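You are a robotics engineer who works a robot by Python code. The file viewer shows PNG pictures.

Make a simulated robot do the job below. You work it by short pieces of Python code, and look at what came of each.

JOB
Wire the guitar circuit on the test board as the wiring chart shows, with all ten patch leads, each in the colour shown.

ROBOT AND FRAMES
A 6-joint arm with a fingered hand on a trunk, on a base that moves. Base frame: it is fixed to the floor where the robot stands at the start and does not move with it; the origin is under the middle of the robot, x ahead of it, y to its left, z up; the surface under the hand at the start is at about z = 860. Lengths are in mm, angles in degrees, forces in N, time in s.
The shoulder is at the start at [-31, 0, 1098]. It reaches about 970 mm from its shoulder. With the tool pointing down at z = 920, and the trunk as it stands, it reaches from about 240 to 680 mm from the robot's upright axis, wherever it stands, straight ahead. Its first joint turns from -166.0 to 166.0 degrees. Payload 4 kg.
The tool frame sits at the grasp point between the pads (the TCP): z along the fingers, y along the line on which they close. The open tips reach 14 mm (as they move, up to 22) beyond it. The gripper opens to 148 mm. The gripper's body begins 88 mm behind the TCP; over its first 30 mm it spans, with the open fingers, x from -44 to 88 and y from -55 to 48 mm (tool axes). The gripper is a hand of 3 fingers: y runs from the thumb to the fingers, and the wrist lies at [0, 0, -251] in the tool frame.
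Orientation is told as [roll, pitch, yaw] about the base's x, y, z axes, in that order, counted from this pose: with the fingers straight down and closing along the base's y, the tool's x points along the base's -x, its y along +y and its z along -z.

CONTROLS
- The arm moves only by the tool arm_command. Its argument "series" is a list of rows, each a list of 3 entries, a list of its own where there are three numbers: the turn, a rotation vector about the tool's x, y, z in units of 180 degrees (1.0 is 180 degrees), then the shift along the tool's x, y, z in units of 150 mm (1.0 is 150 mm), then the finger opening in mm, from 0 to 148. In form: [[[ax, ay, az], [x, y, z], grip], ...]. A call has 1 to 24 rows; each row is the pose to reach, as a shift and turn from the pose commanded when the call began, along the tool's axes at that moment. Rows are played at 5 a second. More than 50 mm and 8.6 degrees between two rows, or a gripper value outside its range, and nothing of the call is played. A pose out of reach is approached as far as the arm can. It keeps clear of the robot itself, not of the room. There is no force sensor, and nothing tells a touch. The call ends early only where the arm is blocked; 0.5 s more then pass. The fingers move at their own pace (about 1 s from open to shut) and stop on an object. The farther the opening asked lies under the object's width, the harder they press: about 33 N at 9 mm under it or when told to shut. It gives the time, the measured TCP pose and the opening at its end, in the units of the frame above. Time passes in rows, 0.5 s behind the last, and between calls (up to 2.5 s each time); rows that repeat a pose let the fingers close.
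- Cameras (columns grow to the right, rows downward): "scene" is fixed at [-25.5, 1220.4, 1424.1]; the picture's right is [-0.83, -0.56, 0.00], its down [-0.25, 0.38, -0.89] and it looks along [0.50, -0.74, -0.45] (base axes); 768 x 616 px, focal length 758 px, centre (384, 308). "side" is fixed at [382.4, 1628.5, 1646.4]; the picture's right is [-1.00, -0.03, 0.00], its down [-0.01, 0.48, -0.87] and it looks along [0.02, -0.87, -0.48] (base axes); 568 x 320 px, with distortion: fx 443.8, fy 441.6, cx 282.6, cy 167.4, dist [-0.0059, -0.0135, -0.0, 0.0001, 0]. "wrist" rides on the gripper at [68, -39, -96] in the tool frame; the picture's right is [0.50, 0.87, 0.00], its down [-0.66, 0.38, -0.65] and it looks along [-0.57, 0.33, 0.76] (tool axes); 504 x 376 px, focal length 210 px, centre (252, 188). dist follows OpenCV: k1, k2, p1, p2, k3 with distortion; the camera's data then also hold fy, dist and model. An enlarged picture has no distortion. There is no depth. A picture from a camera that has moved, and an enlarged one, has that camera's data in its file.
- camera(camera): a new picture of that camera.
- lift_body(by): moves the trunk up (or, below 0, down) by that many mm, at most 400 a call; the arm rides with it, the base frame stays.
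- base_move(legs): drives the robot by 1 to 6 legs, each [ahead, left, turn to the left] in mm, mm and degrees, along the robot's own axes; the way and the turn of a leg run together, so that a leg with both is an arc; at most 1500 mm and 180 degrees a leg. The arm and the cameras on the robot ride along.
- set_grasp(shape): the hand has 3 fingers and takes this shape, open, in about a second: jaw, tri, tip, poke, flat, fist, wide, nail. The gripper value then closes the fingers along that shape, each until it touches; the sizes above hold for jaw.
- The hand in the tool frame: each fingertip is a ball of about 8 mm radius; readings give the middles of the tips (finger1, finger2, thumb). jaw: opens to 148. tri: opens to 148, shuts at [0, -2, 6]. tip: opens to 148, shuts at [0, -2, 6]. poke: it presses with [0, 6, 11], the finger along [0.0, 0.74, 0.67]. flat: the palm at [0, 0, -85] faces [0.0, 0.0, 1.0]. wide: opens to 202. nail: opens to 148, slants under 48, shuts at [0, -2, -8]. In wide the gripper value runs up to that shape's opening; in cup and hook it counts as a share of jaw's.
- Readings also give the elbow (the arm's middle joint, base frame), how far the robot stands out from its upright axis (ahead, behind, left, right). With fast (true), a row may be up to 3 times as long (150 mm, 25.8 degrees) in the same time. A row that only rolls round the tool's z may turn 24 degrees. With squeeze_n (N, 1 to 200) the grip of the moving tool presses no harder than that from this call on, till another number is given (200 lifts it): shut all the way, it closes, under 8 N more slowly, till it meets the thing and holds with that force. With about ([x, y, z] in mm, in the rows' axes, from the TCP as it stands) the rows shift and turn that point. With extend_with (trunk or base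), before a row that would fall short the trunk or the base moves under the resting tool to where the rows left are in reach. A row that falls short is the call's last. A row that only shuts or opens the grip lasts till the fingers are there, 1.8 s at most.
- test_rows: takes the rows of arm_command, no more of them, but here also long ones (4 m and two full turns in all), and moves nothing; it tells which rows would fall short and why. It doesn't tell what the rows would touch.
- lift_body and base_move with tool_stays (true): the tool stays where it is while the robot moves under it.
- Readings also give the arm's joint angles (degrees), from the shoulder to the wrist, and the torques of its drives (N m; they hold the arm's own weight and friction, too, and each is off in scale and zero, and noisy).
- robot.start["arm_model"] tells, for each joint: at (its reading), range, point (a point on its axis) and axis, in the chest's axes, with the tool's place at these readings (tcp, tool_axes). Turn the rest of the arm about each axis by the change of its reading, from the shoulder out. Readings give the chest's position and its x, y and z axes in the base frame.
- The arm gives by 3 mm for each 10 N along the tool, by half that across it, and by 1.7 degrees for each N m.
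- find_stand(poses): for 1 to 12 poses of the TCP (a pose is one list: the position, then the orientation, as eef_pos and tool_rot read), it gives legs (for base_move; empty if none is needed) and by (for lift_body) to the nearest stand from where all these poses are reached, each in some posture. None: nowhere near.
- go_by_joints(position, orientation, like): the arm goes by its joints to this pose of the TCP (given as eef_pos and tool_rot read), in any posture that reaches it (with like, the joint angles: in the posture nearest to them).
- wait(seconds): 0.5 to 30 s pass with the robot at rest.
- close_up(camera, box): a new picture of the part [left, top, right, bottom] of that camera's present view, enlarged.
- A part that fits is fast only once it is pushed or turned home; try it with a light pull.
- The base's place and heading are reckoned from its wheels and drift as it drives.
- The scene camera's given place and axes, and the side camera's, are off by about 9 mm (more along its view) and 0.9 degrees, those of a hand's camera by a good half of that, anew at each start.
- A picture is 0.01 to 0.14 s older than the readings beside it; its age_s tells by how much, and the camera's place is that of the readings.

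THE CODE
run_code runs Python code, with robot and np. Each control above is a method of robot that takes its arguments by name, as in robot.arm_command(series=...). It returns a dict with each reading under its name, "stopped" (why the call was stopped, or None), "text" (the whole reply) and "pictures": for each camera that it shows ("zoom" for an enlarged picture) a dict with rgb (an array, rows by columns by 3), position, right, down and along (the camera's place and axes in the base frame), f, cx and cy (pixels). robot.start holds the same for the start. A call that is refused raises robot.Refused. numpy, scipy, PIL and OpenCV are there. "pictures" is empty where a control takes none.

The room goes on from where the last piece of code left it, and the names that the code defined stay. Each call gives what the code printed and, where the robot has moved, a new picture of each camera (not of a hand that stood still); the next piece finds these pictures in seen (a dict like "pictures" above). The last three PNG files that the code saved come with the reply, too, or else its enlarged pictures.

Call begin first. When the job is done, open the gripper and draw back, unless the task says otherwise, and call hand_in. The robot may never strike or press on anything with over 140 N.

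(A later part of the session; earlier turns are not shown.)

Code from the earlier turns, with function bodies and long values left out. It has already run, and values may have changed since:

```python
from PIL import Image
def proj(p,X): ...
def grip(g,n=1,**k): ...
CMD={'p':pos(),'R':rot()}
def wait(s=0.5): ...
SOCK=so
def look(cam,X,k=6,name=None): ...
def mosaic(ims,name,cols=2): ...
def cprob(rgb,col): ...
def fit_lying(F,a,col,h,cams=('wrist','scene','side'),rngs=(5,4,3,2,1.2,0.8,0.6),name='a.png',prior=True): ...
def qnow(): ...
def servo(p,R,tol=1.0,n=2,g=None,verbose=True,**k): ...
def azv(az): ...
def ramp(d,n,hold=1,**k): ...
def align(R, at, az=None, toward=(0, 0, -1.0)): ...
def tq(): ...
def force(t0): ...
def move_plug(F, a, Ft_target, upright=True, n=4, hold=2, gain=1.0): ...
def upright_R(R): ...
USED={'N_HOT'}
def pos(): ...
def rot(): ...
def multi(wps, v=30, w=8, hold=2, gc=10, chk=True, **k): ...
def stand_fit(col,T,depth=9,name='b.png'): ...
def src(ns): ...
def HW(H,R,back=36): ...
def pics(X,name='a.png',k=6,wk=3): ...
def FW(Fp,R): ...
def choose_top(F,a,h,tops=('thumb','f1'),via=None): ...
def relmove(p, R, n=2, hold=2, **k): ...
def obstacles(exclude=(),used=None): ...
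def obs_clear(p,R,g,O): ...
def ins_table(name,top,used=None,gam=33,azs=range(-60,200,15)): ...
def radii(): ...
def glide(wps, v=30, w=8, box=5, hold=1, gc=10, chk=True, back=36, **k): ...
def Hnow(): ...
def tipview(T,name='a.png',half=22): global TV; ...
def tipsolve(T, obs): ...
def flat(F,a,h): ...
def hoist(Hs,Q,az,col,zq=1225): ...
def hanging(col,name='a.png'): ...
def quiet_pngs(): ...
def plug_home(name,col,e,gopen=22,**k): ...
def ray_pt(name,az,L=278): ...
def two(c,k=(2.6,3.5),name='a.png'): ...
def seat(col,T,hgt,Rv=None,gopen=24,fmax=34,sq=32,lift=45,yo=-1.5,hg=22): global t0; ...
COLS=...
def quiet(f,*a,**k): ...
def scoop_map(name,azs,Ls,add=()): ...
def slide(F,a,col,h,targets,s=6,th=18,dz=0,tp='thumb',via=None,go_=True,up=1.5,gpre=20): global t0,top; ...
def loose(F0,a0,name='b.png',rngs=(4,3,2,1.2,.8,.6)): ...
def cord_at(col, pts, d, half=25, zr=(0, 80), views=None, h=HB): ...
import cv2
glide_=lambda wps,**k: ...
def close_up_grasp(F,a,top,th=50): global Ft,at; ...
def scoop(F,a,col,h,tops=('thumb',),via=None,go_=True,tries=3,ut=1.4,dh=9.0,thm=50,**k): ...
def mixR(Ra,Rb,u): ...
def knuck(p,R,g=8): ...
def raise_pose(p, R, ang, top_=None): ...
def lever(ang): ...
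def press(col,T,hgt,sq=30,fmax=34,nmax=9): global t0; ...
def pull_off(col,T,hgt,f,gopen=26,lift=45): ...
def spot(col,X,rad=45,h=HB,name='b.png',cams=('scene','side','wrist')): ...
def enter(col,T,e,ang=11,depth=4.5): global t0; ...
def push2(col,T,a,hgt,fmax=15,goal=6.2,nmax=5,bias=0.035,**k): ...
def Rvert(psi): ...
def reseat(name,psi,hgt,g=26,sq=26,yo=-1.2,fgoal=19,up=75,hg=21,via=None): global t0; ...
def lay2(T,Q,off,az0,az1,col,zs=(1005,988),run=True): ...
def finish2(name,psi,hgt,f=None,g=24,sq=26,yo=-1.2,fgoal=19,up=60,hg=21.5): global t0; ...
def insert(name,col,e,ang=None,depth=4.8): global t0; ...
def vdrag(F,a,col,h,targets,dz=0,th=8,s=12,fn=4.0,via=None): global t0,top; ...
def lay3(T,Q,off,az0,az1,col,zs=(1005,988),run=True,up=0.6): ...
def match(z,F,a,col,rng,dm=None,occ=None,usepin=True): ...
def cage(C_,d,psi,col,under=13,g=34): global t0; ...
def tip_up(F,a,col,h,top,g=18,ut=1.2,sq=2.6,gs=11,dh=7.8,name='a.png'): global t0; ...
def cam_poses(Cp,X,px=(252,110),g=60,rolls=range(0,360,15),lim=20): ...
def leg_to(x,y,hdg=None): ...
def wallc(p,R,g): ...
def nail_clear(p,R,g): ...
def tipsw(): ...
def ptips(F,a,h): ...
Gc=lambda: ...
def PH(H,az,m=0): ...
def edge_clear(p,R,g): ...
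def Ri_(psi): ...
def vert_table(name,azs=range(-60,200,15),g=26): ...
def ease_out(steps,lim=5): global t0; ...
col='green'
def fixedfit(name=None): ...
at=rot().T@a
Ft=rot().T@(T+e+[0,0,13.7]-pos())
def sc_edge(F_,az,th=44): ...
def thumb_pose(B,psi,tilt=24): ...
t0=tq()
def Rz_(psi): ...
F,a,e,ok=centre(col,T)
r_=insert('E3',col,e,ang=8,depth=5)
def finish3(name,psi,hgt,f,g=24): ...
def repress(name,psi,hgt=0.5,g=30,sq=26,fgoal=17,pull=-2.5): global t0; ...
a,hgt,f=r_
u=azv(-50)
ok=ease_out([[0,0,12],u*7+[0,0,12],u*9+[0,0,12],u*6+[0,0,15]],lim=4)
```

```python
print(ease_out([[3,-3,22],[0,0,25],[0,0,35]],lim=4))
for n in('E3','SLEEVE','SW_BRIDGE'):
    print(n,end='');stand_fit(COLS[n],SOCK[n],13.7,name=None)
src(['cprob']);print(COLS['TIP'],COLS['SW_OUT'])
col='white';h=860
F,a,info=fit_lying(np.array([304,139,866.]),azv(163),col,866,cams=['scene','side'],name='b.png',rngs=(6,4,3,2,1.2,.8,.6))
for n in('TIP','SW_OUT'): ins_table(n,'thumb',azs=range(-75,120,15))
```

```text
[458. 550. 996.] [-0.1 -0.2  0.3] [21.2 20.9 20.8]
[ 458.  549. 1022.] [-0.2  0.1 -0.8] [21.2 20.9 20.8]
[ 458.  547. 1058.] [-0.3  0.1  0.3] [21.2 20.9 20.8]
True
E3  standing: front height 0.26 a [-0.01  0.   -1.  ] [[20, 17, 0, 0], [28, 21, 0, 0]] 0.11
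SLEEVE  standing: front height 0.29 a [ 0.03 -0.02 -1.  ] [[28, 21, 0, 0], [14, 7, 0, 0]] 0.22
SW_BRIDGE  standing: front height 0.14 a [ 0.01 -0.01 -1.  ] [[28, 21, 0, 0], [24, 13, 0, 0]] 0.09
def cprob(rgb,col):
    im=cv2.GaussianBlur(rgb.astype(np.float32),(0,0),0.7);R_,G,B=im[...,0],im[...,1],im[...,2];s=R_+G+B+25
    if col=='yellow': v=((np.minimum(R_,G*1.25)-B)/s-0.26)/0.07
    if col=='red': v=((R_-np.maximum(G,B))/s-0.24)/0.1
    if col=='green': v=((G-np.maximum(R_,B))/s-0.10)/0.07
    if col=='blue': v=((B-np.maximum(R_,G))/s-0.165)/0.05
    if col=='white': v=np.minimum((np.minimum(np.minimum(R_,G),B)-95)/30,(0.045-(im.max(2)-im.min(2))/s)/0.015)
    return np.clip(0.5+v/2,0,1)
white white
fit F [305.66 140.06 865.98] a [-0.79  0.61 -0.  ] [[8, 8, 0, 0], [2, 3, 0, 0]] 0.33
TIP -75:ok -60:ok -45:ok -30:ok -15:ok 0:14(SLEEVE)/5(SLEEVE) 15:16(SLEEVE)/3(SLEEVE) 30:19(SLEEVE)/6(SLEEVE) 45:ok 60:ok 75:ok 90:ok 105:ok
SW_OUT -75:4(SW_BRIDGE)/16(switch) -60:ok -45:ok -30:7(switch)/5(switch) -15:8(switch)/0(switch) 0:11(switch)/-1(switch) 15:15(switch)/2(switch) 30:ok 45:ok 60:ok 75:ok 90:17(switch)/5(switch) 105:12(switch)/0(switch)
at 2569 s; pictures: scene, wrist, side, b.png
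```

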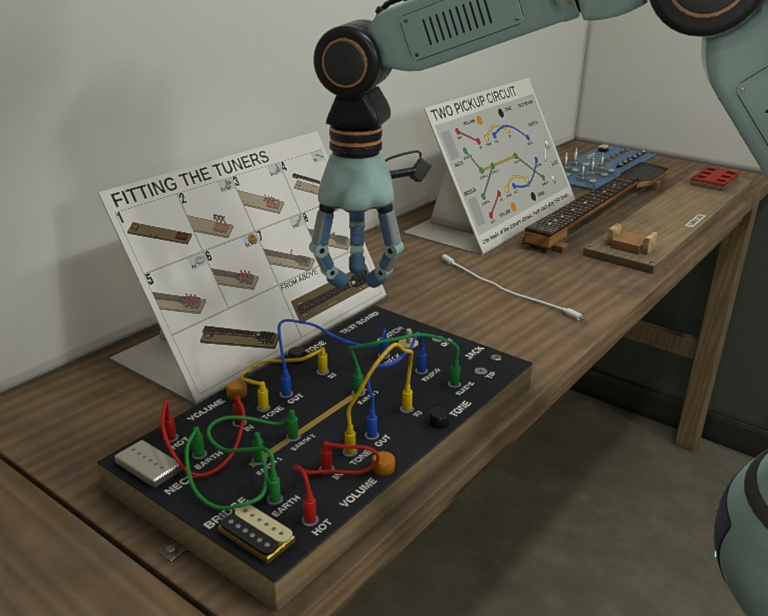

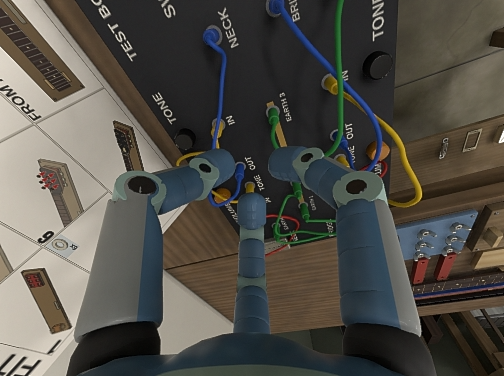

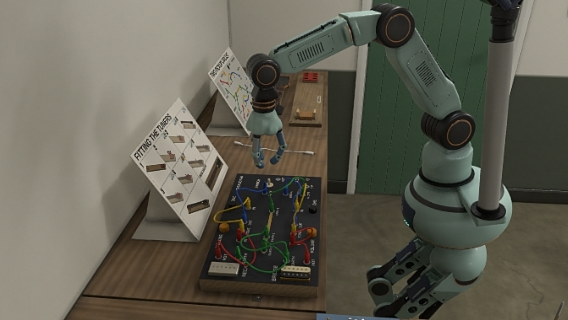

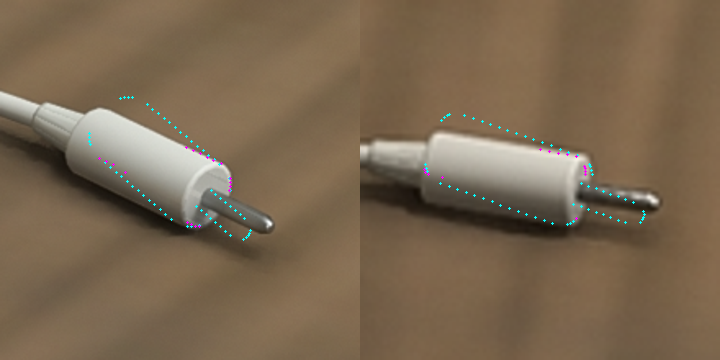

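```python
F,a=np.array([304,139,866.]),azv(163)
top,wps=choose_top(F,a,h,('thumb',),[np.array([420,420,1090.]),np.array([330,150,1000.])]);multi(wps,g=40,v=40,hold=2,chk=False,verbose=False,squeeze_n=200)
zs=[look(c,F-a*10,k) for c,k in(('wrist',3),('scene',6),('side',6))]
for z in zs:
    rgb=cv2.GaussianBlur(z['rgb'].astype(np.float32),(0,0),1.0);n=np.cross(a,[0,0,1]);v=z['position']-F;v/=np.linalg.norm(v);w=np.cross(a,v);w/=np.linalg.norm(w)
    print(z['cam'])
    for t in(-10,-8,-6.5,-5,-3,0,3,5,6.5,8,10):
        u_=proj(z,F-a*13+w*t).round().astype(int);c_=rgb[u_[1],u_[0]];s=c_.sum()+25;print('  ',t,c_.round(0),'R-B %.3f R-G %.3f'%((c_[0]-c_[2])/s,(c_[0]-c_[1])/s))
mosaic([Image.fromarray(z['rgb']).resize((504,400)) for z in zs],'a.png',3)
```

```text
top thumb [ 32.  35.  94.   1.  59. -15.]
wrist
   -10 [111.  90.  68.] R-B 0.145 R-G 0.072
   -8 [103.  84.  64.] R-B 0.141 R-G 0.071
   -6.5 [201. 196. 185.] R-B 0.026 R-G 0.008
   -5 [205. 200. 191.] R-B 0.022 R-G 0.007
   -3 [200. 195. 187.] R-B 0.022 R-G 0.008
   0 [180. 175. 166.] R-B 0.026 R-G 0.009
   3 [149. 140. 128.] R-B 0.047 R-G 0.020
   5 [54. 46. 38.] R-B 0.096 R-G 0.050
   6.5 [38. 29. 21.] R-B 0.151 R-G 0.080
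   8 [50. 39. 29.] R-B 0.151 R-G 0.081
   10 [82. 65. 50.] R-B 0.142 R-G 0.074
scene
   -10 [117.  97.  74.] R-B 0.137 R-G 0.065
   -8 [116.  96.  74.] R-B 0.136 R-G 0.067
   -6.5 [113.  94.  73.] R-B 0.130 R-G 0.061
   -5 [181. 183. 176.] R-B 0.010 R-G -0.003
   -3 [162. 163. 156.] R-B 0.012 R-G -0.003
   0 [136. 135. 125.] R-B 0.025 R-G 0.002
   3 [106. 100.  89.] R-B 0.051 R-G 0.017
   5 [73. 67. 59.] R-B 0.061 R-G 0.024
   6.5 [35. 30. 23.] R-B 0.110 R-G 0.045
   8 [29. 24. 17.] R-B 0.126 R-G 0.062
   10 [62. 52. 40.] R-B 0.126 R-G 0.056
side
   -10 [116.  94.  70.] R-B 0.151 R-G 0.072
   -8 [115.  92.  70.] R-B 0.149 R-G 0.077
   -6.5 [128. 112.  95.] R-B 0.092 R-G 0.043
   -5 [170. 164. 151.] R-B 0.036 R-G 0.012
   -3 [162. 159. 148.] R-B 0.028 R-G 0.006
   0 [128. 124. 112.] R-B 0.042 R-G 0.011
   3 [78. 73. 63.] R-B 0.062 R-G 0.021
   5 [57. 51. 44.] R-B 0.077 R-G 0.033
   6.5 [33. 27. 20.] R-B 0.124 R-G 0.059
   8 [31. 24. 17.] R-B 0.149 R-G 0.074
   10 [71. 57. 43.] R-B 0.140 R-G 0.069
at 2573 s; pictures: scene, wrist, side, a.png
```

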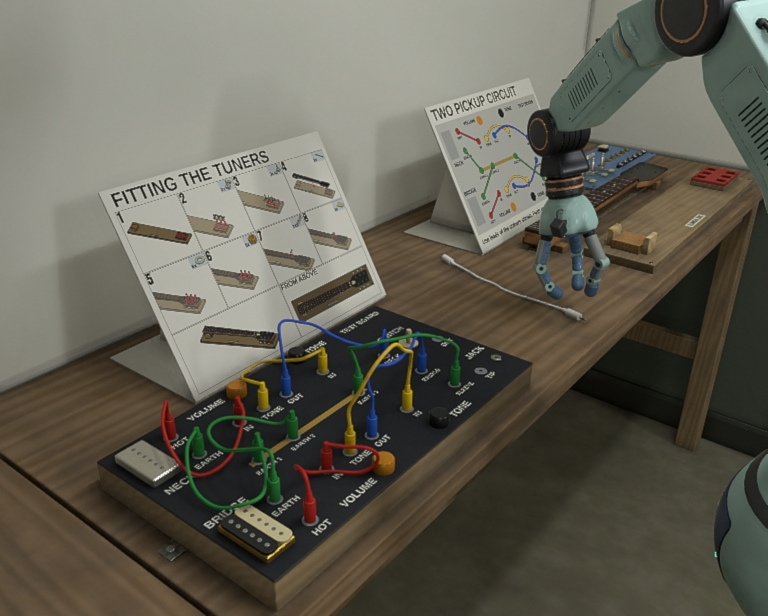

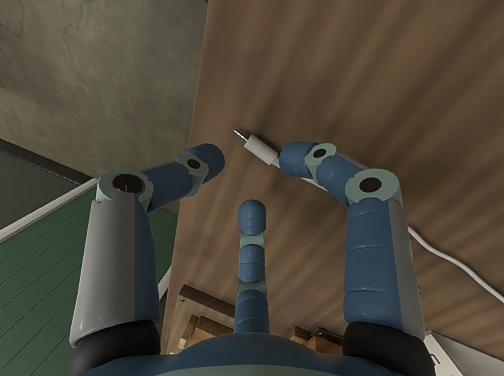

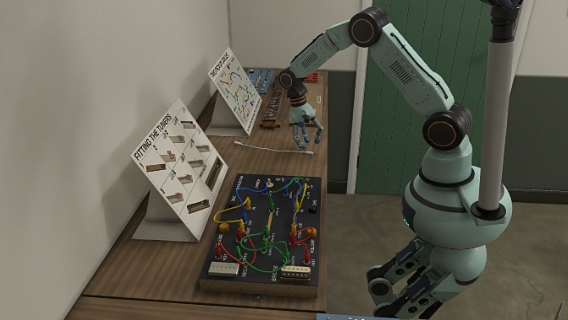

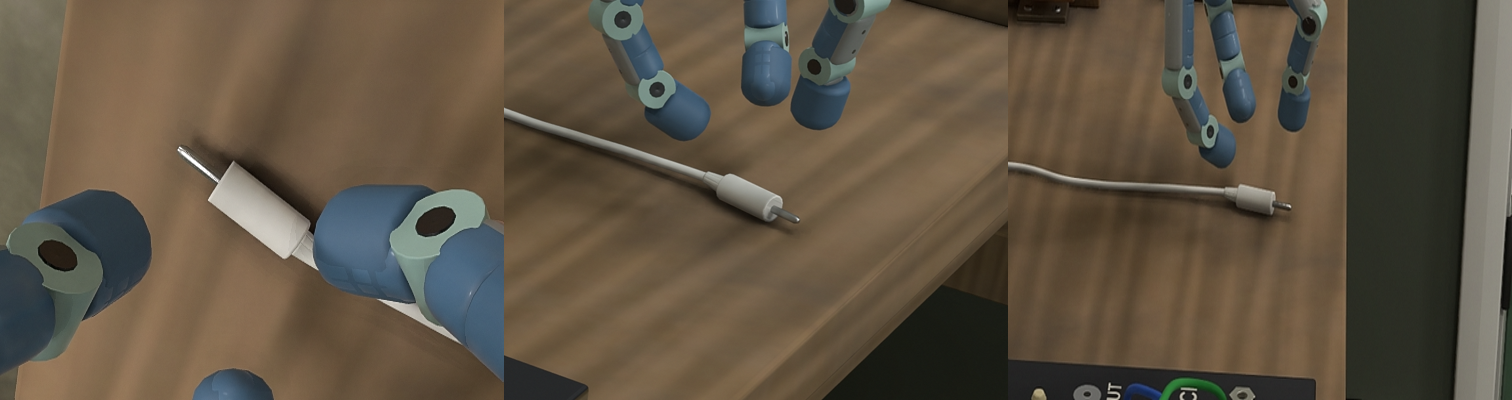

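```python
cprob0=cprob if 'cprob0' not in globals() else cprob0
WM={'mode':'table'}
def cprob(rgb,col):
    if col!='white': return cprob0(rgb,col)
    im=cv2.GaussianBlur(rgb.astype(np.float32),(0,0),0.7);R_,G,B=im[...,0],im[...,1],im[...,2];s=R_+G+B+25;c=(R_-B)/s
    v=np.minimum(np.minimum((0.082-c)/0.04,(c+0.03)/0.03),np.minimum(((R_-G)/s+0.03)/0.02,(B-(38 if WM['mode']=='table' else 68))/(12 if WM['mode']=='table' else 25)))
    return np.clip(0.5+v/2,0,1)
mosaic([Image.fromarray((255*cprob(z['rgb'],'white')).astype(np.uint8)).convert('RGB').resize((504,400)) for z in zs],'a.png',3)
F,a,info=fit_lying(np.array([304,139,866.]),azv(163),col,866,cams=['wrist','scene','side'],name='b.png',rngs=(4,3,2,1.2,.8,.6))
F1,a1,info=fit_lying(F,a,col,866,cams=['wrist'],name=None)
```

```text
fit F [304.21 137.59 864.92] a [-0.94  0.33  0.  ] [[28, 16, 0, 0], [28, 15, 0, 0], [28, 16, 0, 0]] 0.32
fit F [303.87 138.22 866.01] a [-0.94  0.33 -0.  ] [[28, 16, 0, 0]] 0.16
at 2573 s; pictures: a.png, b.png
```

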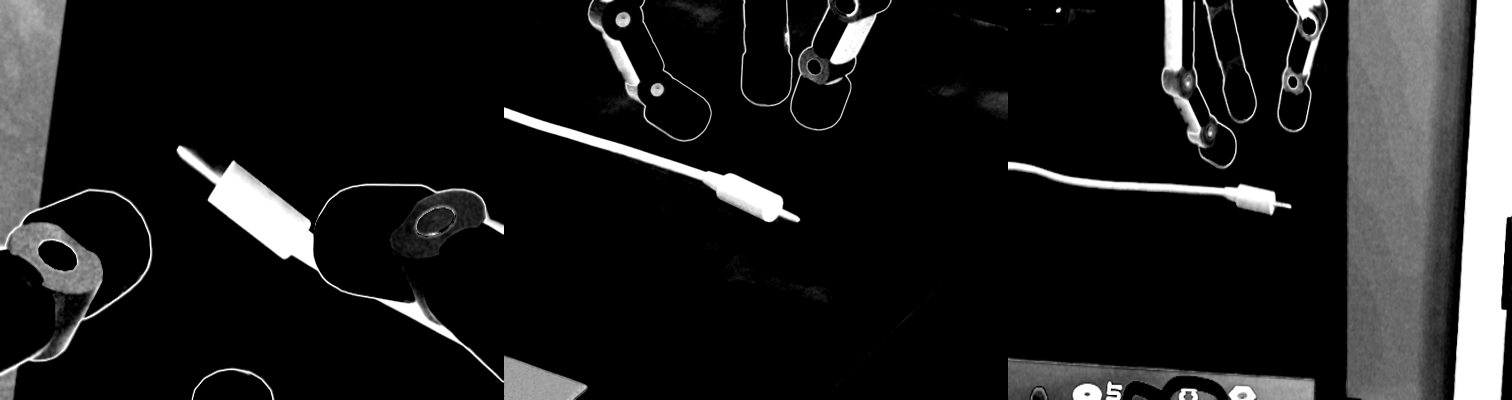

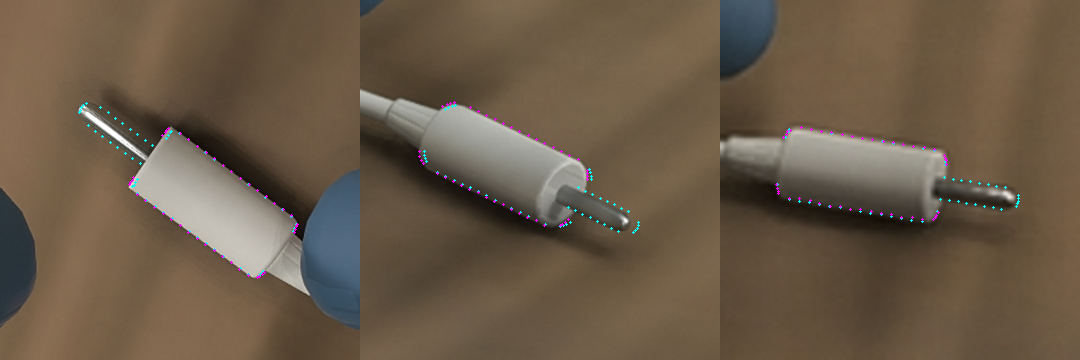

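```python
def cprob(rgb,col):
    if col!='white': return cprob0(rgb,col)
    im=cv2.GaussianBlur(rgb.astype(np.float32),(0,0),0.7);R_,G,B=im[...,0],im[...,1],im[...,2];s=R_+G+B+25;c=(R_-B)/s
    v=np.minimum(np.minimum((0.082-c)/0.04,(c+0.03)/0.03),np.minimum(((R_-G)/s+0.03)/0.02,(B-(42 if WM['mode']=='table' else 68))/(12 if WM['mode']=='table' else 25)))
    return cv2.morphologyEx(np.clip(0.5+v/2,0,1).astype(np.float32),cv2.MORPH_OPEN,cv2.getStructuringElement(cv2.MORPH_ELLIPSE,(7,7)))
F,a=flat(F1,a1,h)
F,a,ok=scoop(F,a,col,h,thm=47,dh=9.3,ut=2.2,go_=False,tries=1);print(ok,Ft,at,radii())
```

```text
fit F [303.63 138.58 866.  ] a [-0.94  0.33  0.  ] [[14, 4, 0, 0]] 0.11
 pressed 6.3 [[-27.7, -18.1, 10.7], [-28.7, 15.9, 11.2], [0.5, -0.3, 20.6]]
F [303.5 141.  866.8] slope 16.2 az 160.0 [[21, 11, 0, 0], [15, 3, 0, 0], [16, 6, 0, 0]] 0.22
  s [23.9 25.5 -0.2] dist [18.1 16.9 13.1] gaps [106. 153. 101.] angle to tool 56 r [16.7 16.5 16.7]
 tipped, force 11.4, tips at 9.7
 closed 8.6 [[-21.5, -18.2, 11.8], [-20.5, 13.6, 11.9], [6.0, -1.3, 20.1]]
F [302.5 139.1 865.9] slope 16.1 az 163.4 [[15, 5, 0, 0], [15, 7, 0, 0], [17, 7, 0, 0]] 0.28
  s [24.5 22.1 -0.4] dist [16.9 14.8 15. ] gaps [ 88. 177.  95.] angle to tool 56 r [15.5 14.3 16.1]
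try 0 ok
tilt 47
tilt1 [15.5 14.3 13.5] [-0.7  0.2 -3.8]
g8 [15.5 13.7 13.5]
tilt2 [15.5 13.1 12.6] [-1.8  0.5 -5. ] [12.5 13.2]
g5 [14.3 13.3 12. ]
lifted [11.9 12.3  9.9]
g2 [12.  13.4  9.9]
F [301.6 143.6 887. ] slope 7.4 az 161.0 [[6, 6, 0, 0], [5, 12, 0, 0], [8, 12, 0, 0]] 0.25
  s [22.3 21.7 10.5] dist [14.4 14.5 14.8] gaps [ 95. 162. 103.] angle to tool 35 r [12.  13.4  9.9]
True [-0.6  -7.22 20.69] [-0.   -0.58  0.82] [12.  13.4  9.9]
at 2584 s; pictures: scene, wrist, side, a.png, b.png, c.png
```

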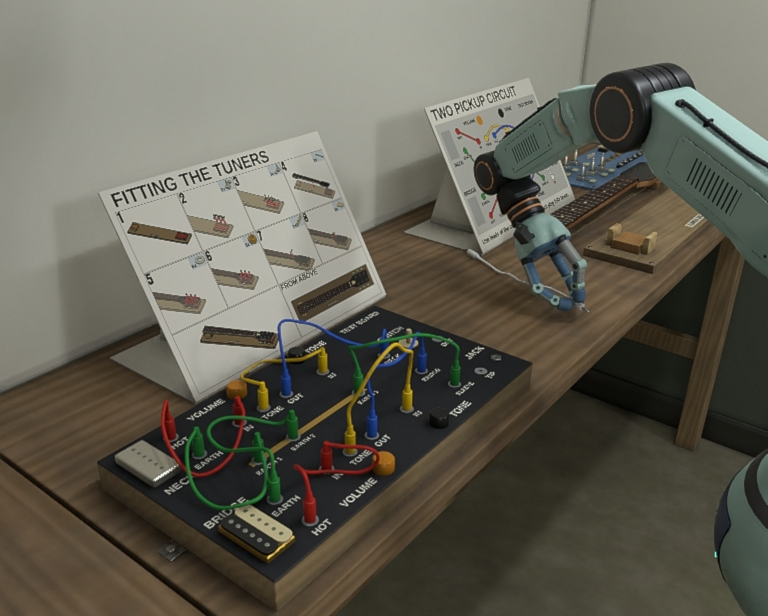

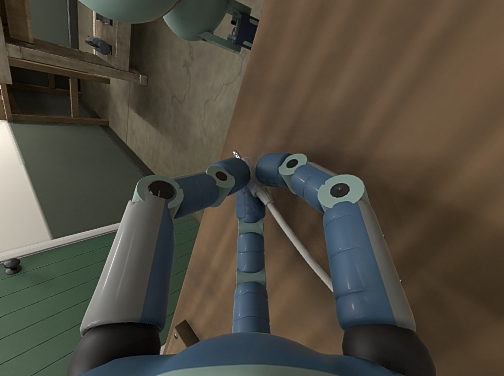

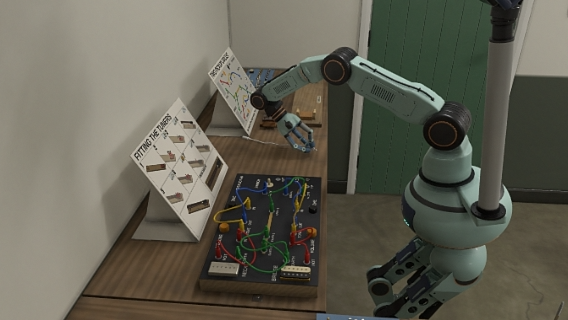

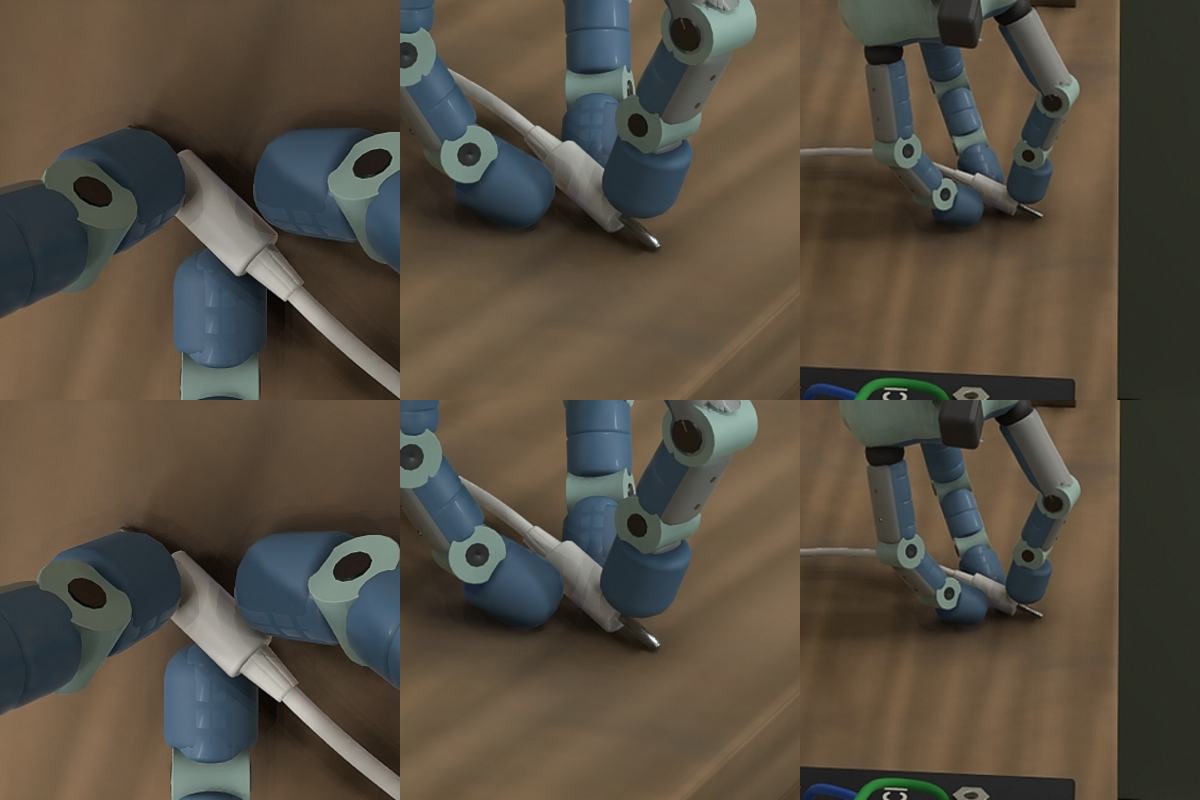

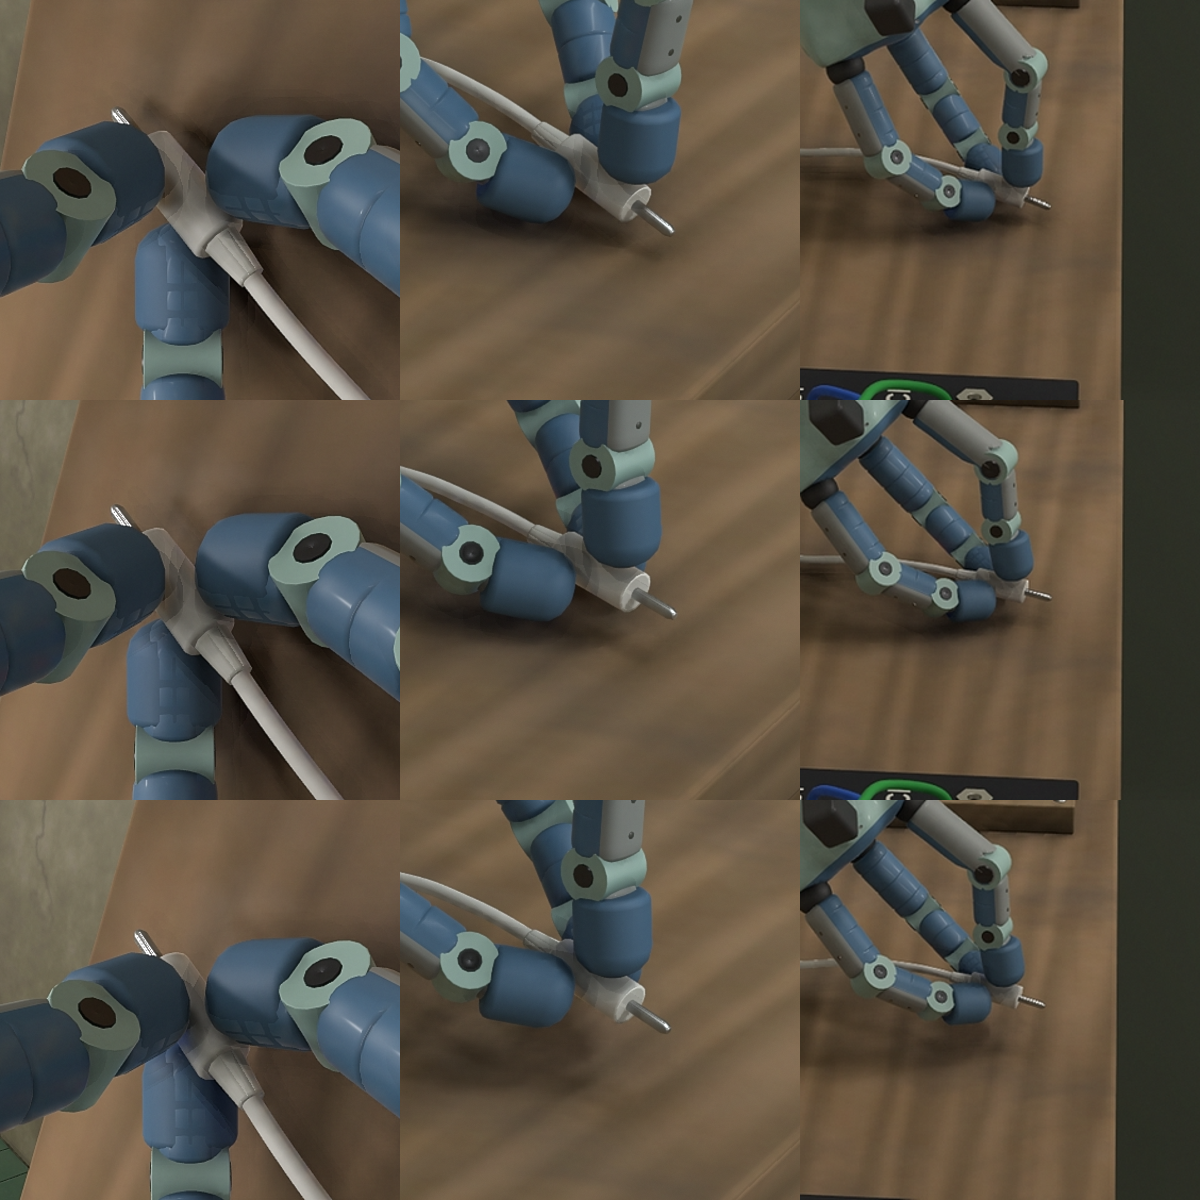

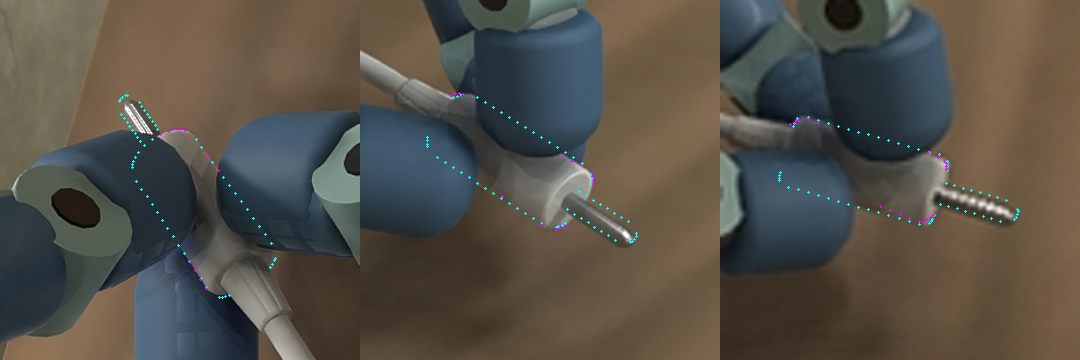

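```python
H0=Hnow();Fs0,as0=Ft.copy(),at.copy()
off=hoist([H0+[2,0,25],np.array([370,135,985.]),np.array([420,140,1095.]),np.array([420,170,1205.])],np.array([385,210,0.]),-28,col,zq=1205);print(Ft,at,off,Fs0,as0)
pics(pos()+rot()@Ft,'b.png');
```

```text
[12.1 12.4  9.6]
[12.1 11.9  8.7] [ 23. -12. 114.  -1.  35.   8.]
F [ 385.4  204.1 1165.9] slope 84.8 az -73.5 [[1, 0, 0, 0], [1, 0, 0, 0], [2, 12, 0, 0]] 0.13
  s [27.3 24.5 16.9] dist [18.1  9.1 18.6] gaps [191.  99.  70.] angle to tool 32 r [12.1 11.9  8.7]
fit not used
hanging tip [361. 164. 957.] from H [ -23.  -48. -248.]
[-0.6  -7.22 20.69] [-0.   -0.58  0.82] [ -22.79  -47.77 -248.42] [-0.6  -7.22 20.69] [-0.   -0.58  0.82]
at 2594 s; pictures: scene, wrist, side, a.png, b.png
```

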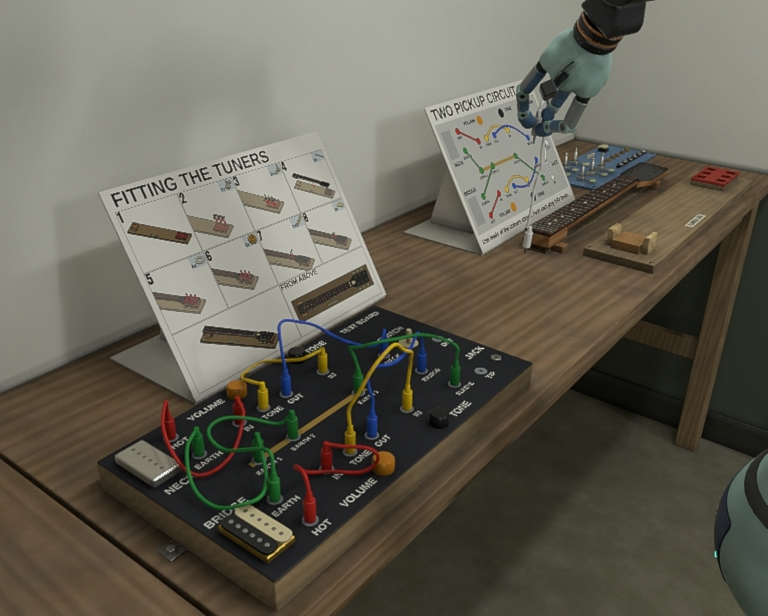

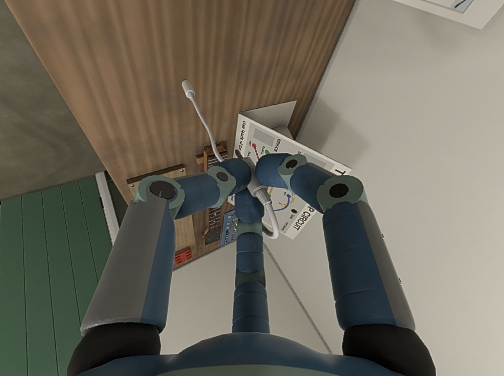

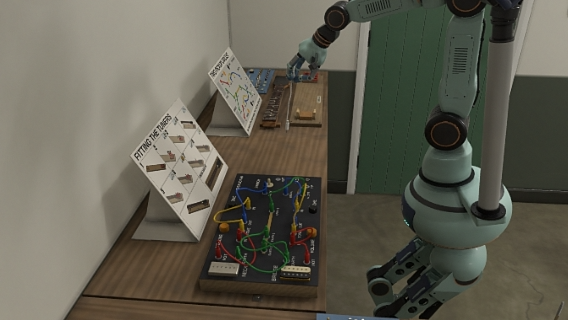

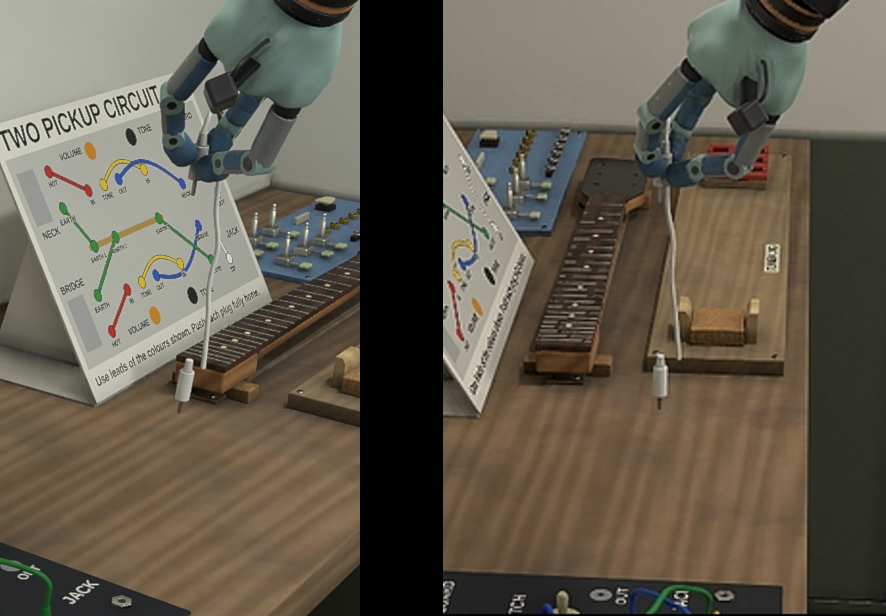

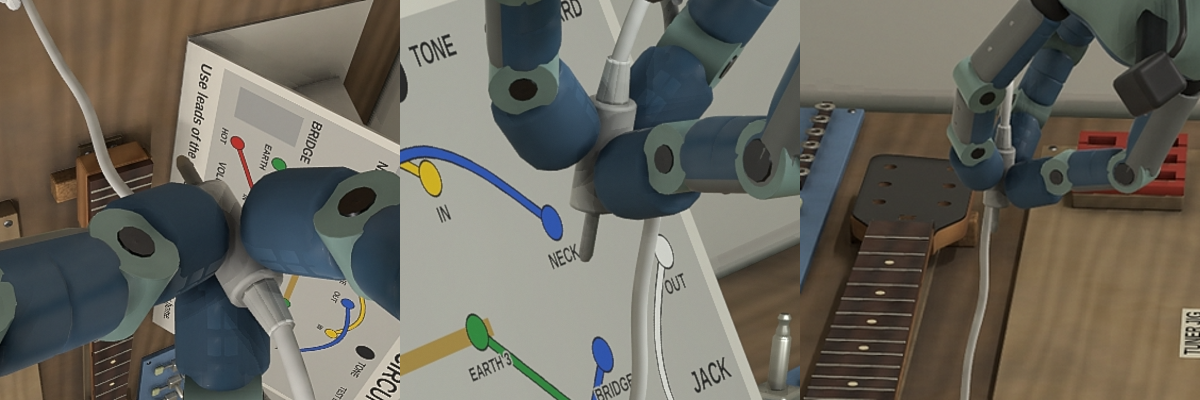

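```python
wait(8);off=hanging(col);print(radii())
z=look('scene',Hnow()+[0,0,-245],5);z2=look('side',Hnow()+[0,0,-245],5);mosaic([Image.fromarray(z['rgb']),Image.fromarray(z2['rgb'])],'b.png',2)
```

```text
hanging tip [389. 165. 956.] from H [   5.  -46. -250.]
[12.1 11.9  8.7]
at 2605 s; pictures: scene, wrist, side, a.png, b.png
```

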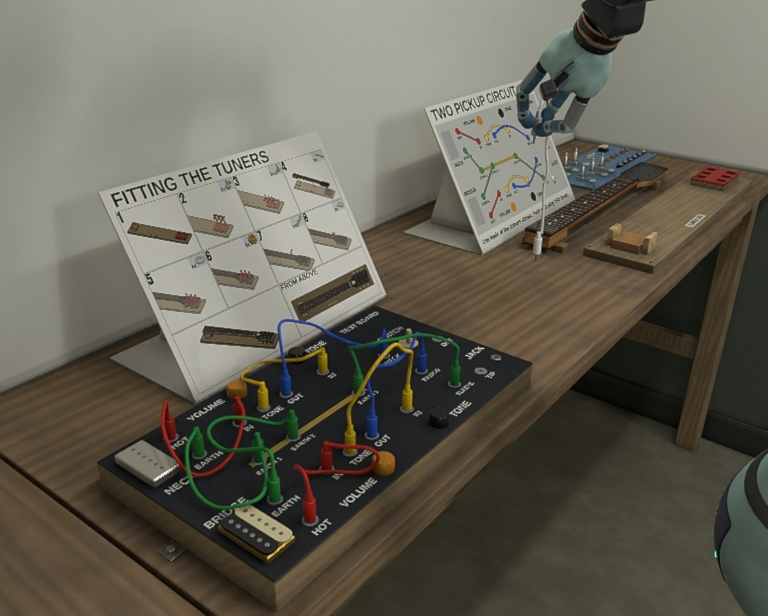

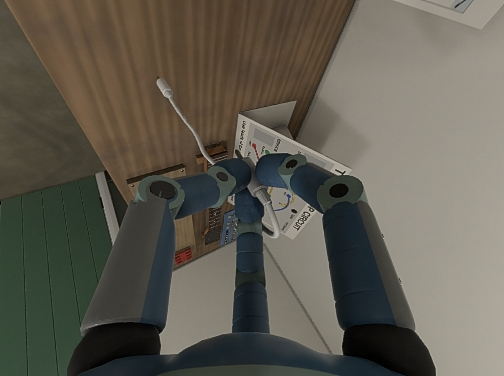

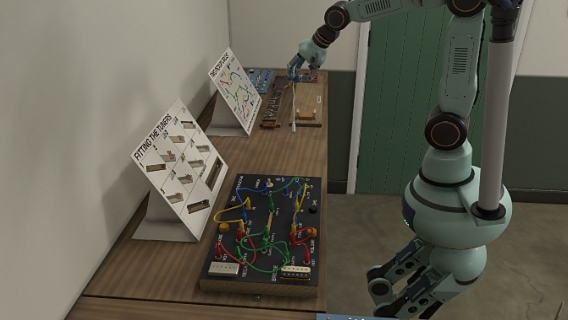

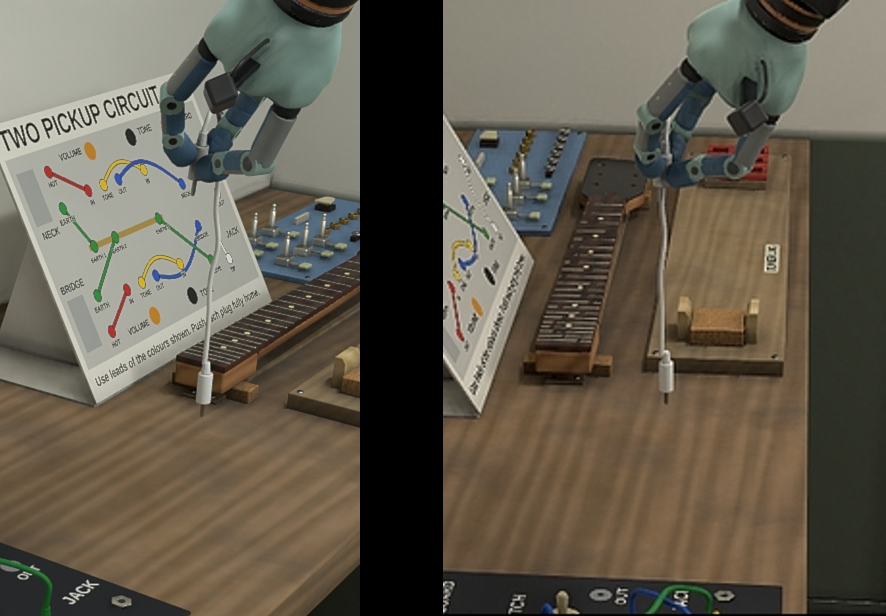

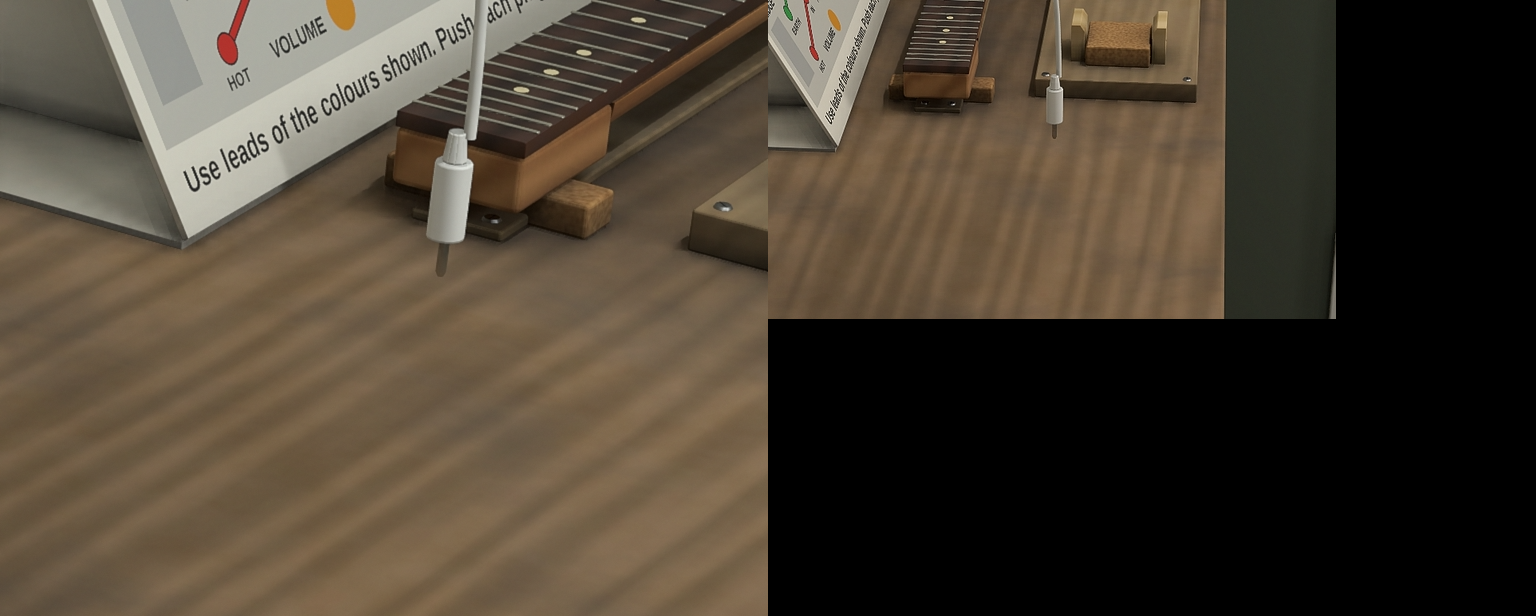

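```python
wait(6);T=SOCK['TIP'];off=np.array([-4,-47,-250.]);Q=np.array([405,175,860.])
ok=lay3(T,Q,off,-28,-24,col,run=False);print(ok)
if ok:
    WM['mode']='board';F,a,e,ok=lay3(T,Q,off,-28,-24,col,run=True) if False else (None,None,None,ok)
```

```text
0 q [ 19.  -6. 119.  -9.  24.  18.]  {}
1 q [ 18.  -4. 121. -10.  21.  20.]  {}
2 q [ 15.  -5. 125. -19.  18.  31.]  {}
3 q [  7.  -5. 131. -45.  16.  63.]  {}
4 q [ -0.   1. 131. -29.  21.  54.]  {}
5 q [ -4.  -0. 126. -14.  34.  41.]  {}
6 q [ -8.   0. 128. -17.  32.  47.]  {}
7 q [-15.  -0. 136. -50.  23.  84.]  {}
8 q [-20.   5. 143. -99.  27. 137.]  {'board': 24}
True
at 2613 s; pictures: scene, wrist, side
```

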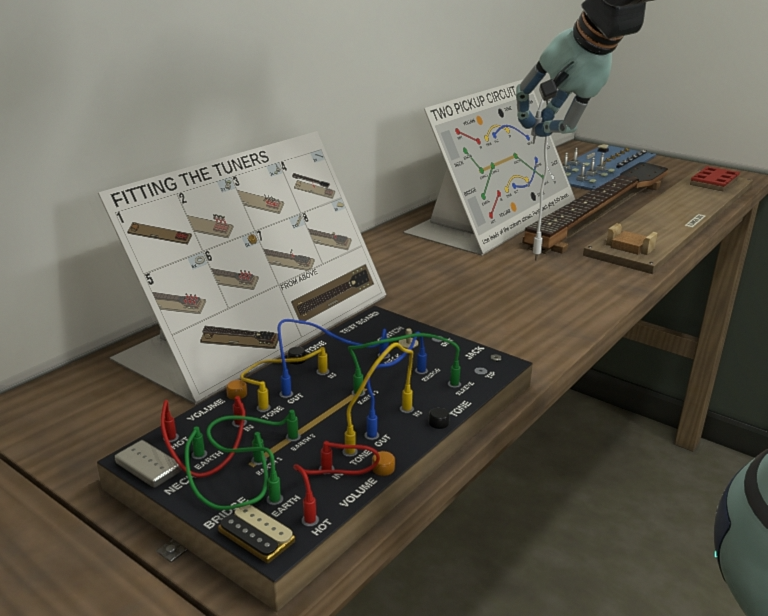

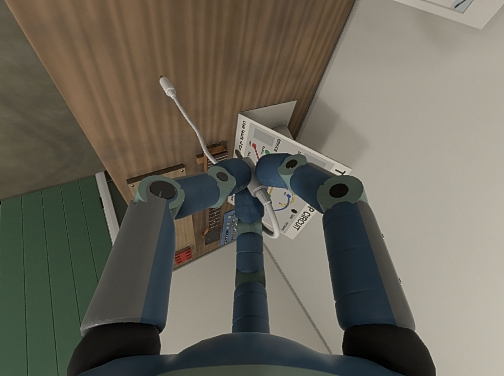

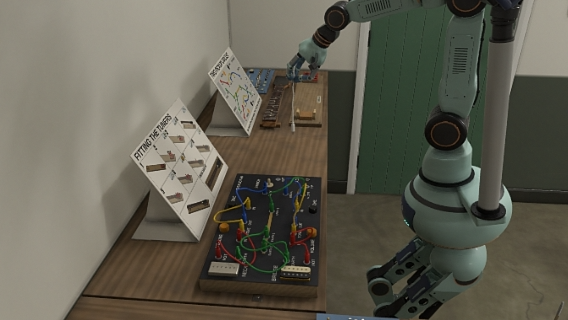

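```python
def lay4(T,Q,off,az0,az1,zs=(1005,988),up=0.6):
    Sx=np.r_[Q[:2]-off[:2],0];z0=Q[2]-off[2];E=np.r_[T[:2],0]
    def P_(u,z,v,m=0):
        R=align(rot(),at,az0+(az1-az0)*v);return HW(Sx+(E-Sx)*u+[0,0,z],mixR(R,upright_R(R),m*up))
    wps=[P_(0,z0+25,0),P_(0,z0+3,0),P_(.1,z0-14,0),P_(.33,z0-48,0),P_(.62,z0-105,.25,.6),P_(.8,zs[0],.55,1),P_(.92,zs[0]-8,.8,1),P_(1,zs[1]-3,1,.5),FW(T+[0,0,13.7+14],align(rot(),at,az1))]
    glide(wps,v=22,box=3,hold=2)
lay4(T,Q,off,-28,-28);print(radii(),qnow().round(0));two([370,340,920],(2.6,3.4),'b.png');tipview(T,half=30)
```

```text
[12.1 12.7  9. ] [-21.   5. 142. -92.  29. 135.]
at 2619 s; pictures: scene, wrist, side, b.png, a.png
```

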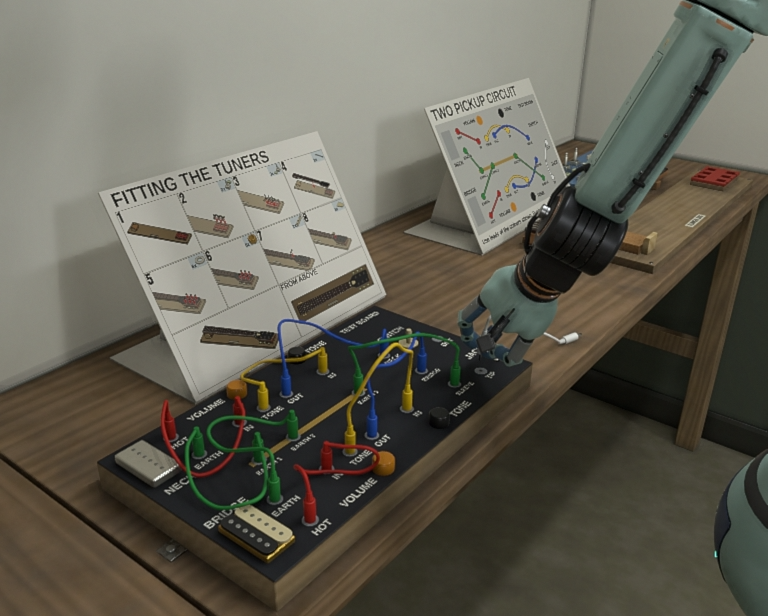

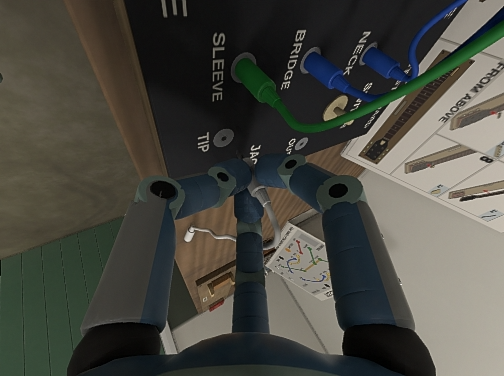

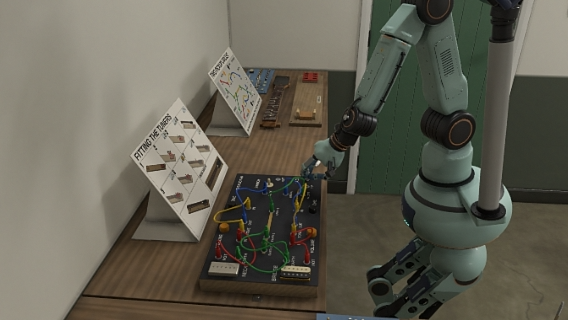

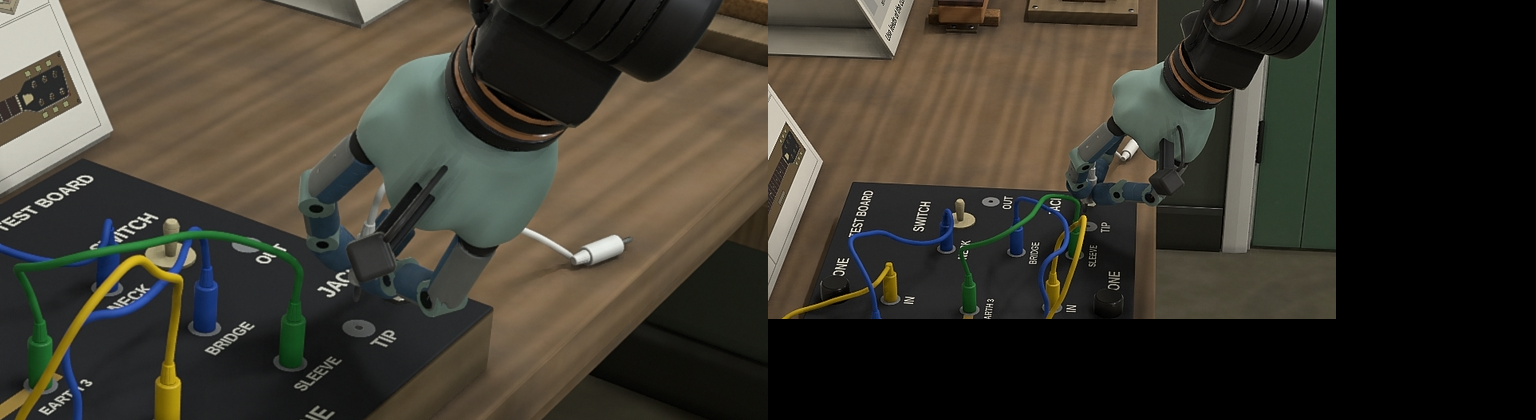

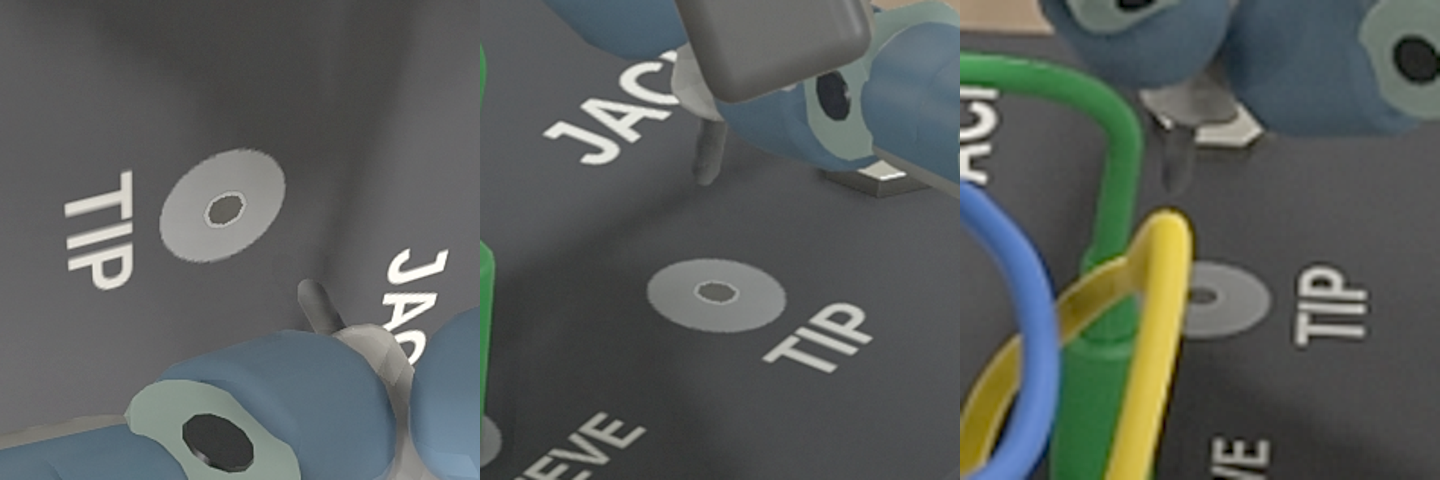

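```python
e=tipsolve(T,[(311-225,293-210),(706-716,172-292),(1175-1201,180-297)])
a=np.array([0.07,0.0,-1.]);a/=np.linalg.norm(a);at=rot().T@a;Ft=rot().T@(T+e-13.7*a-pos());print(Ft,at)
move_plug(pos()+rot()@Ft,a,T+[0,0,13.7+4.5],n=3,hold=3,upright=True);print(radii(),(pos()+rot()@(Ft+13.7*at)-T).round(1));tipview(T,half=18)
```

```text
tip-hole [ 3.69 -1.71 13.71] [-3.2 -0.3 -1.2 -2.6 -1.   0.6]
[-2.42 -6.42 25.22] [ 0.03 -0.52  0.85]
[12.1 12.7  9. ] [ 0.4 -0.6  2.5]
at 2620 s; pictures: scene, wrist, side, a.png
```

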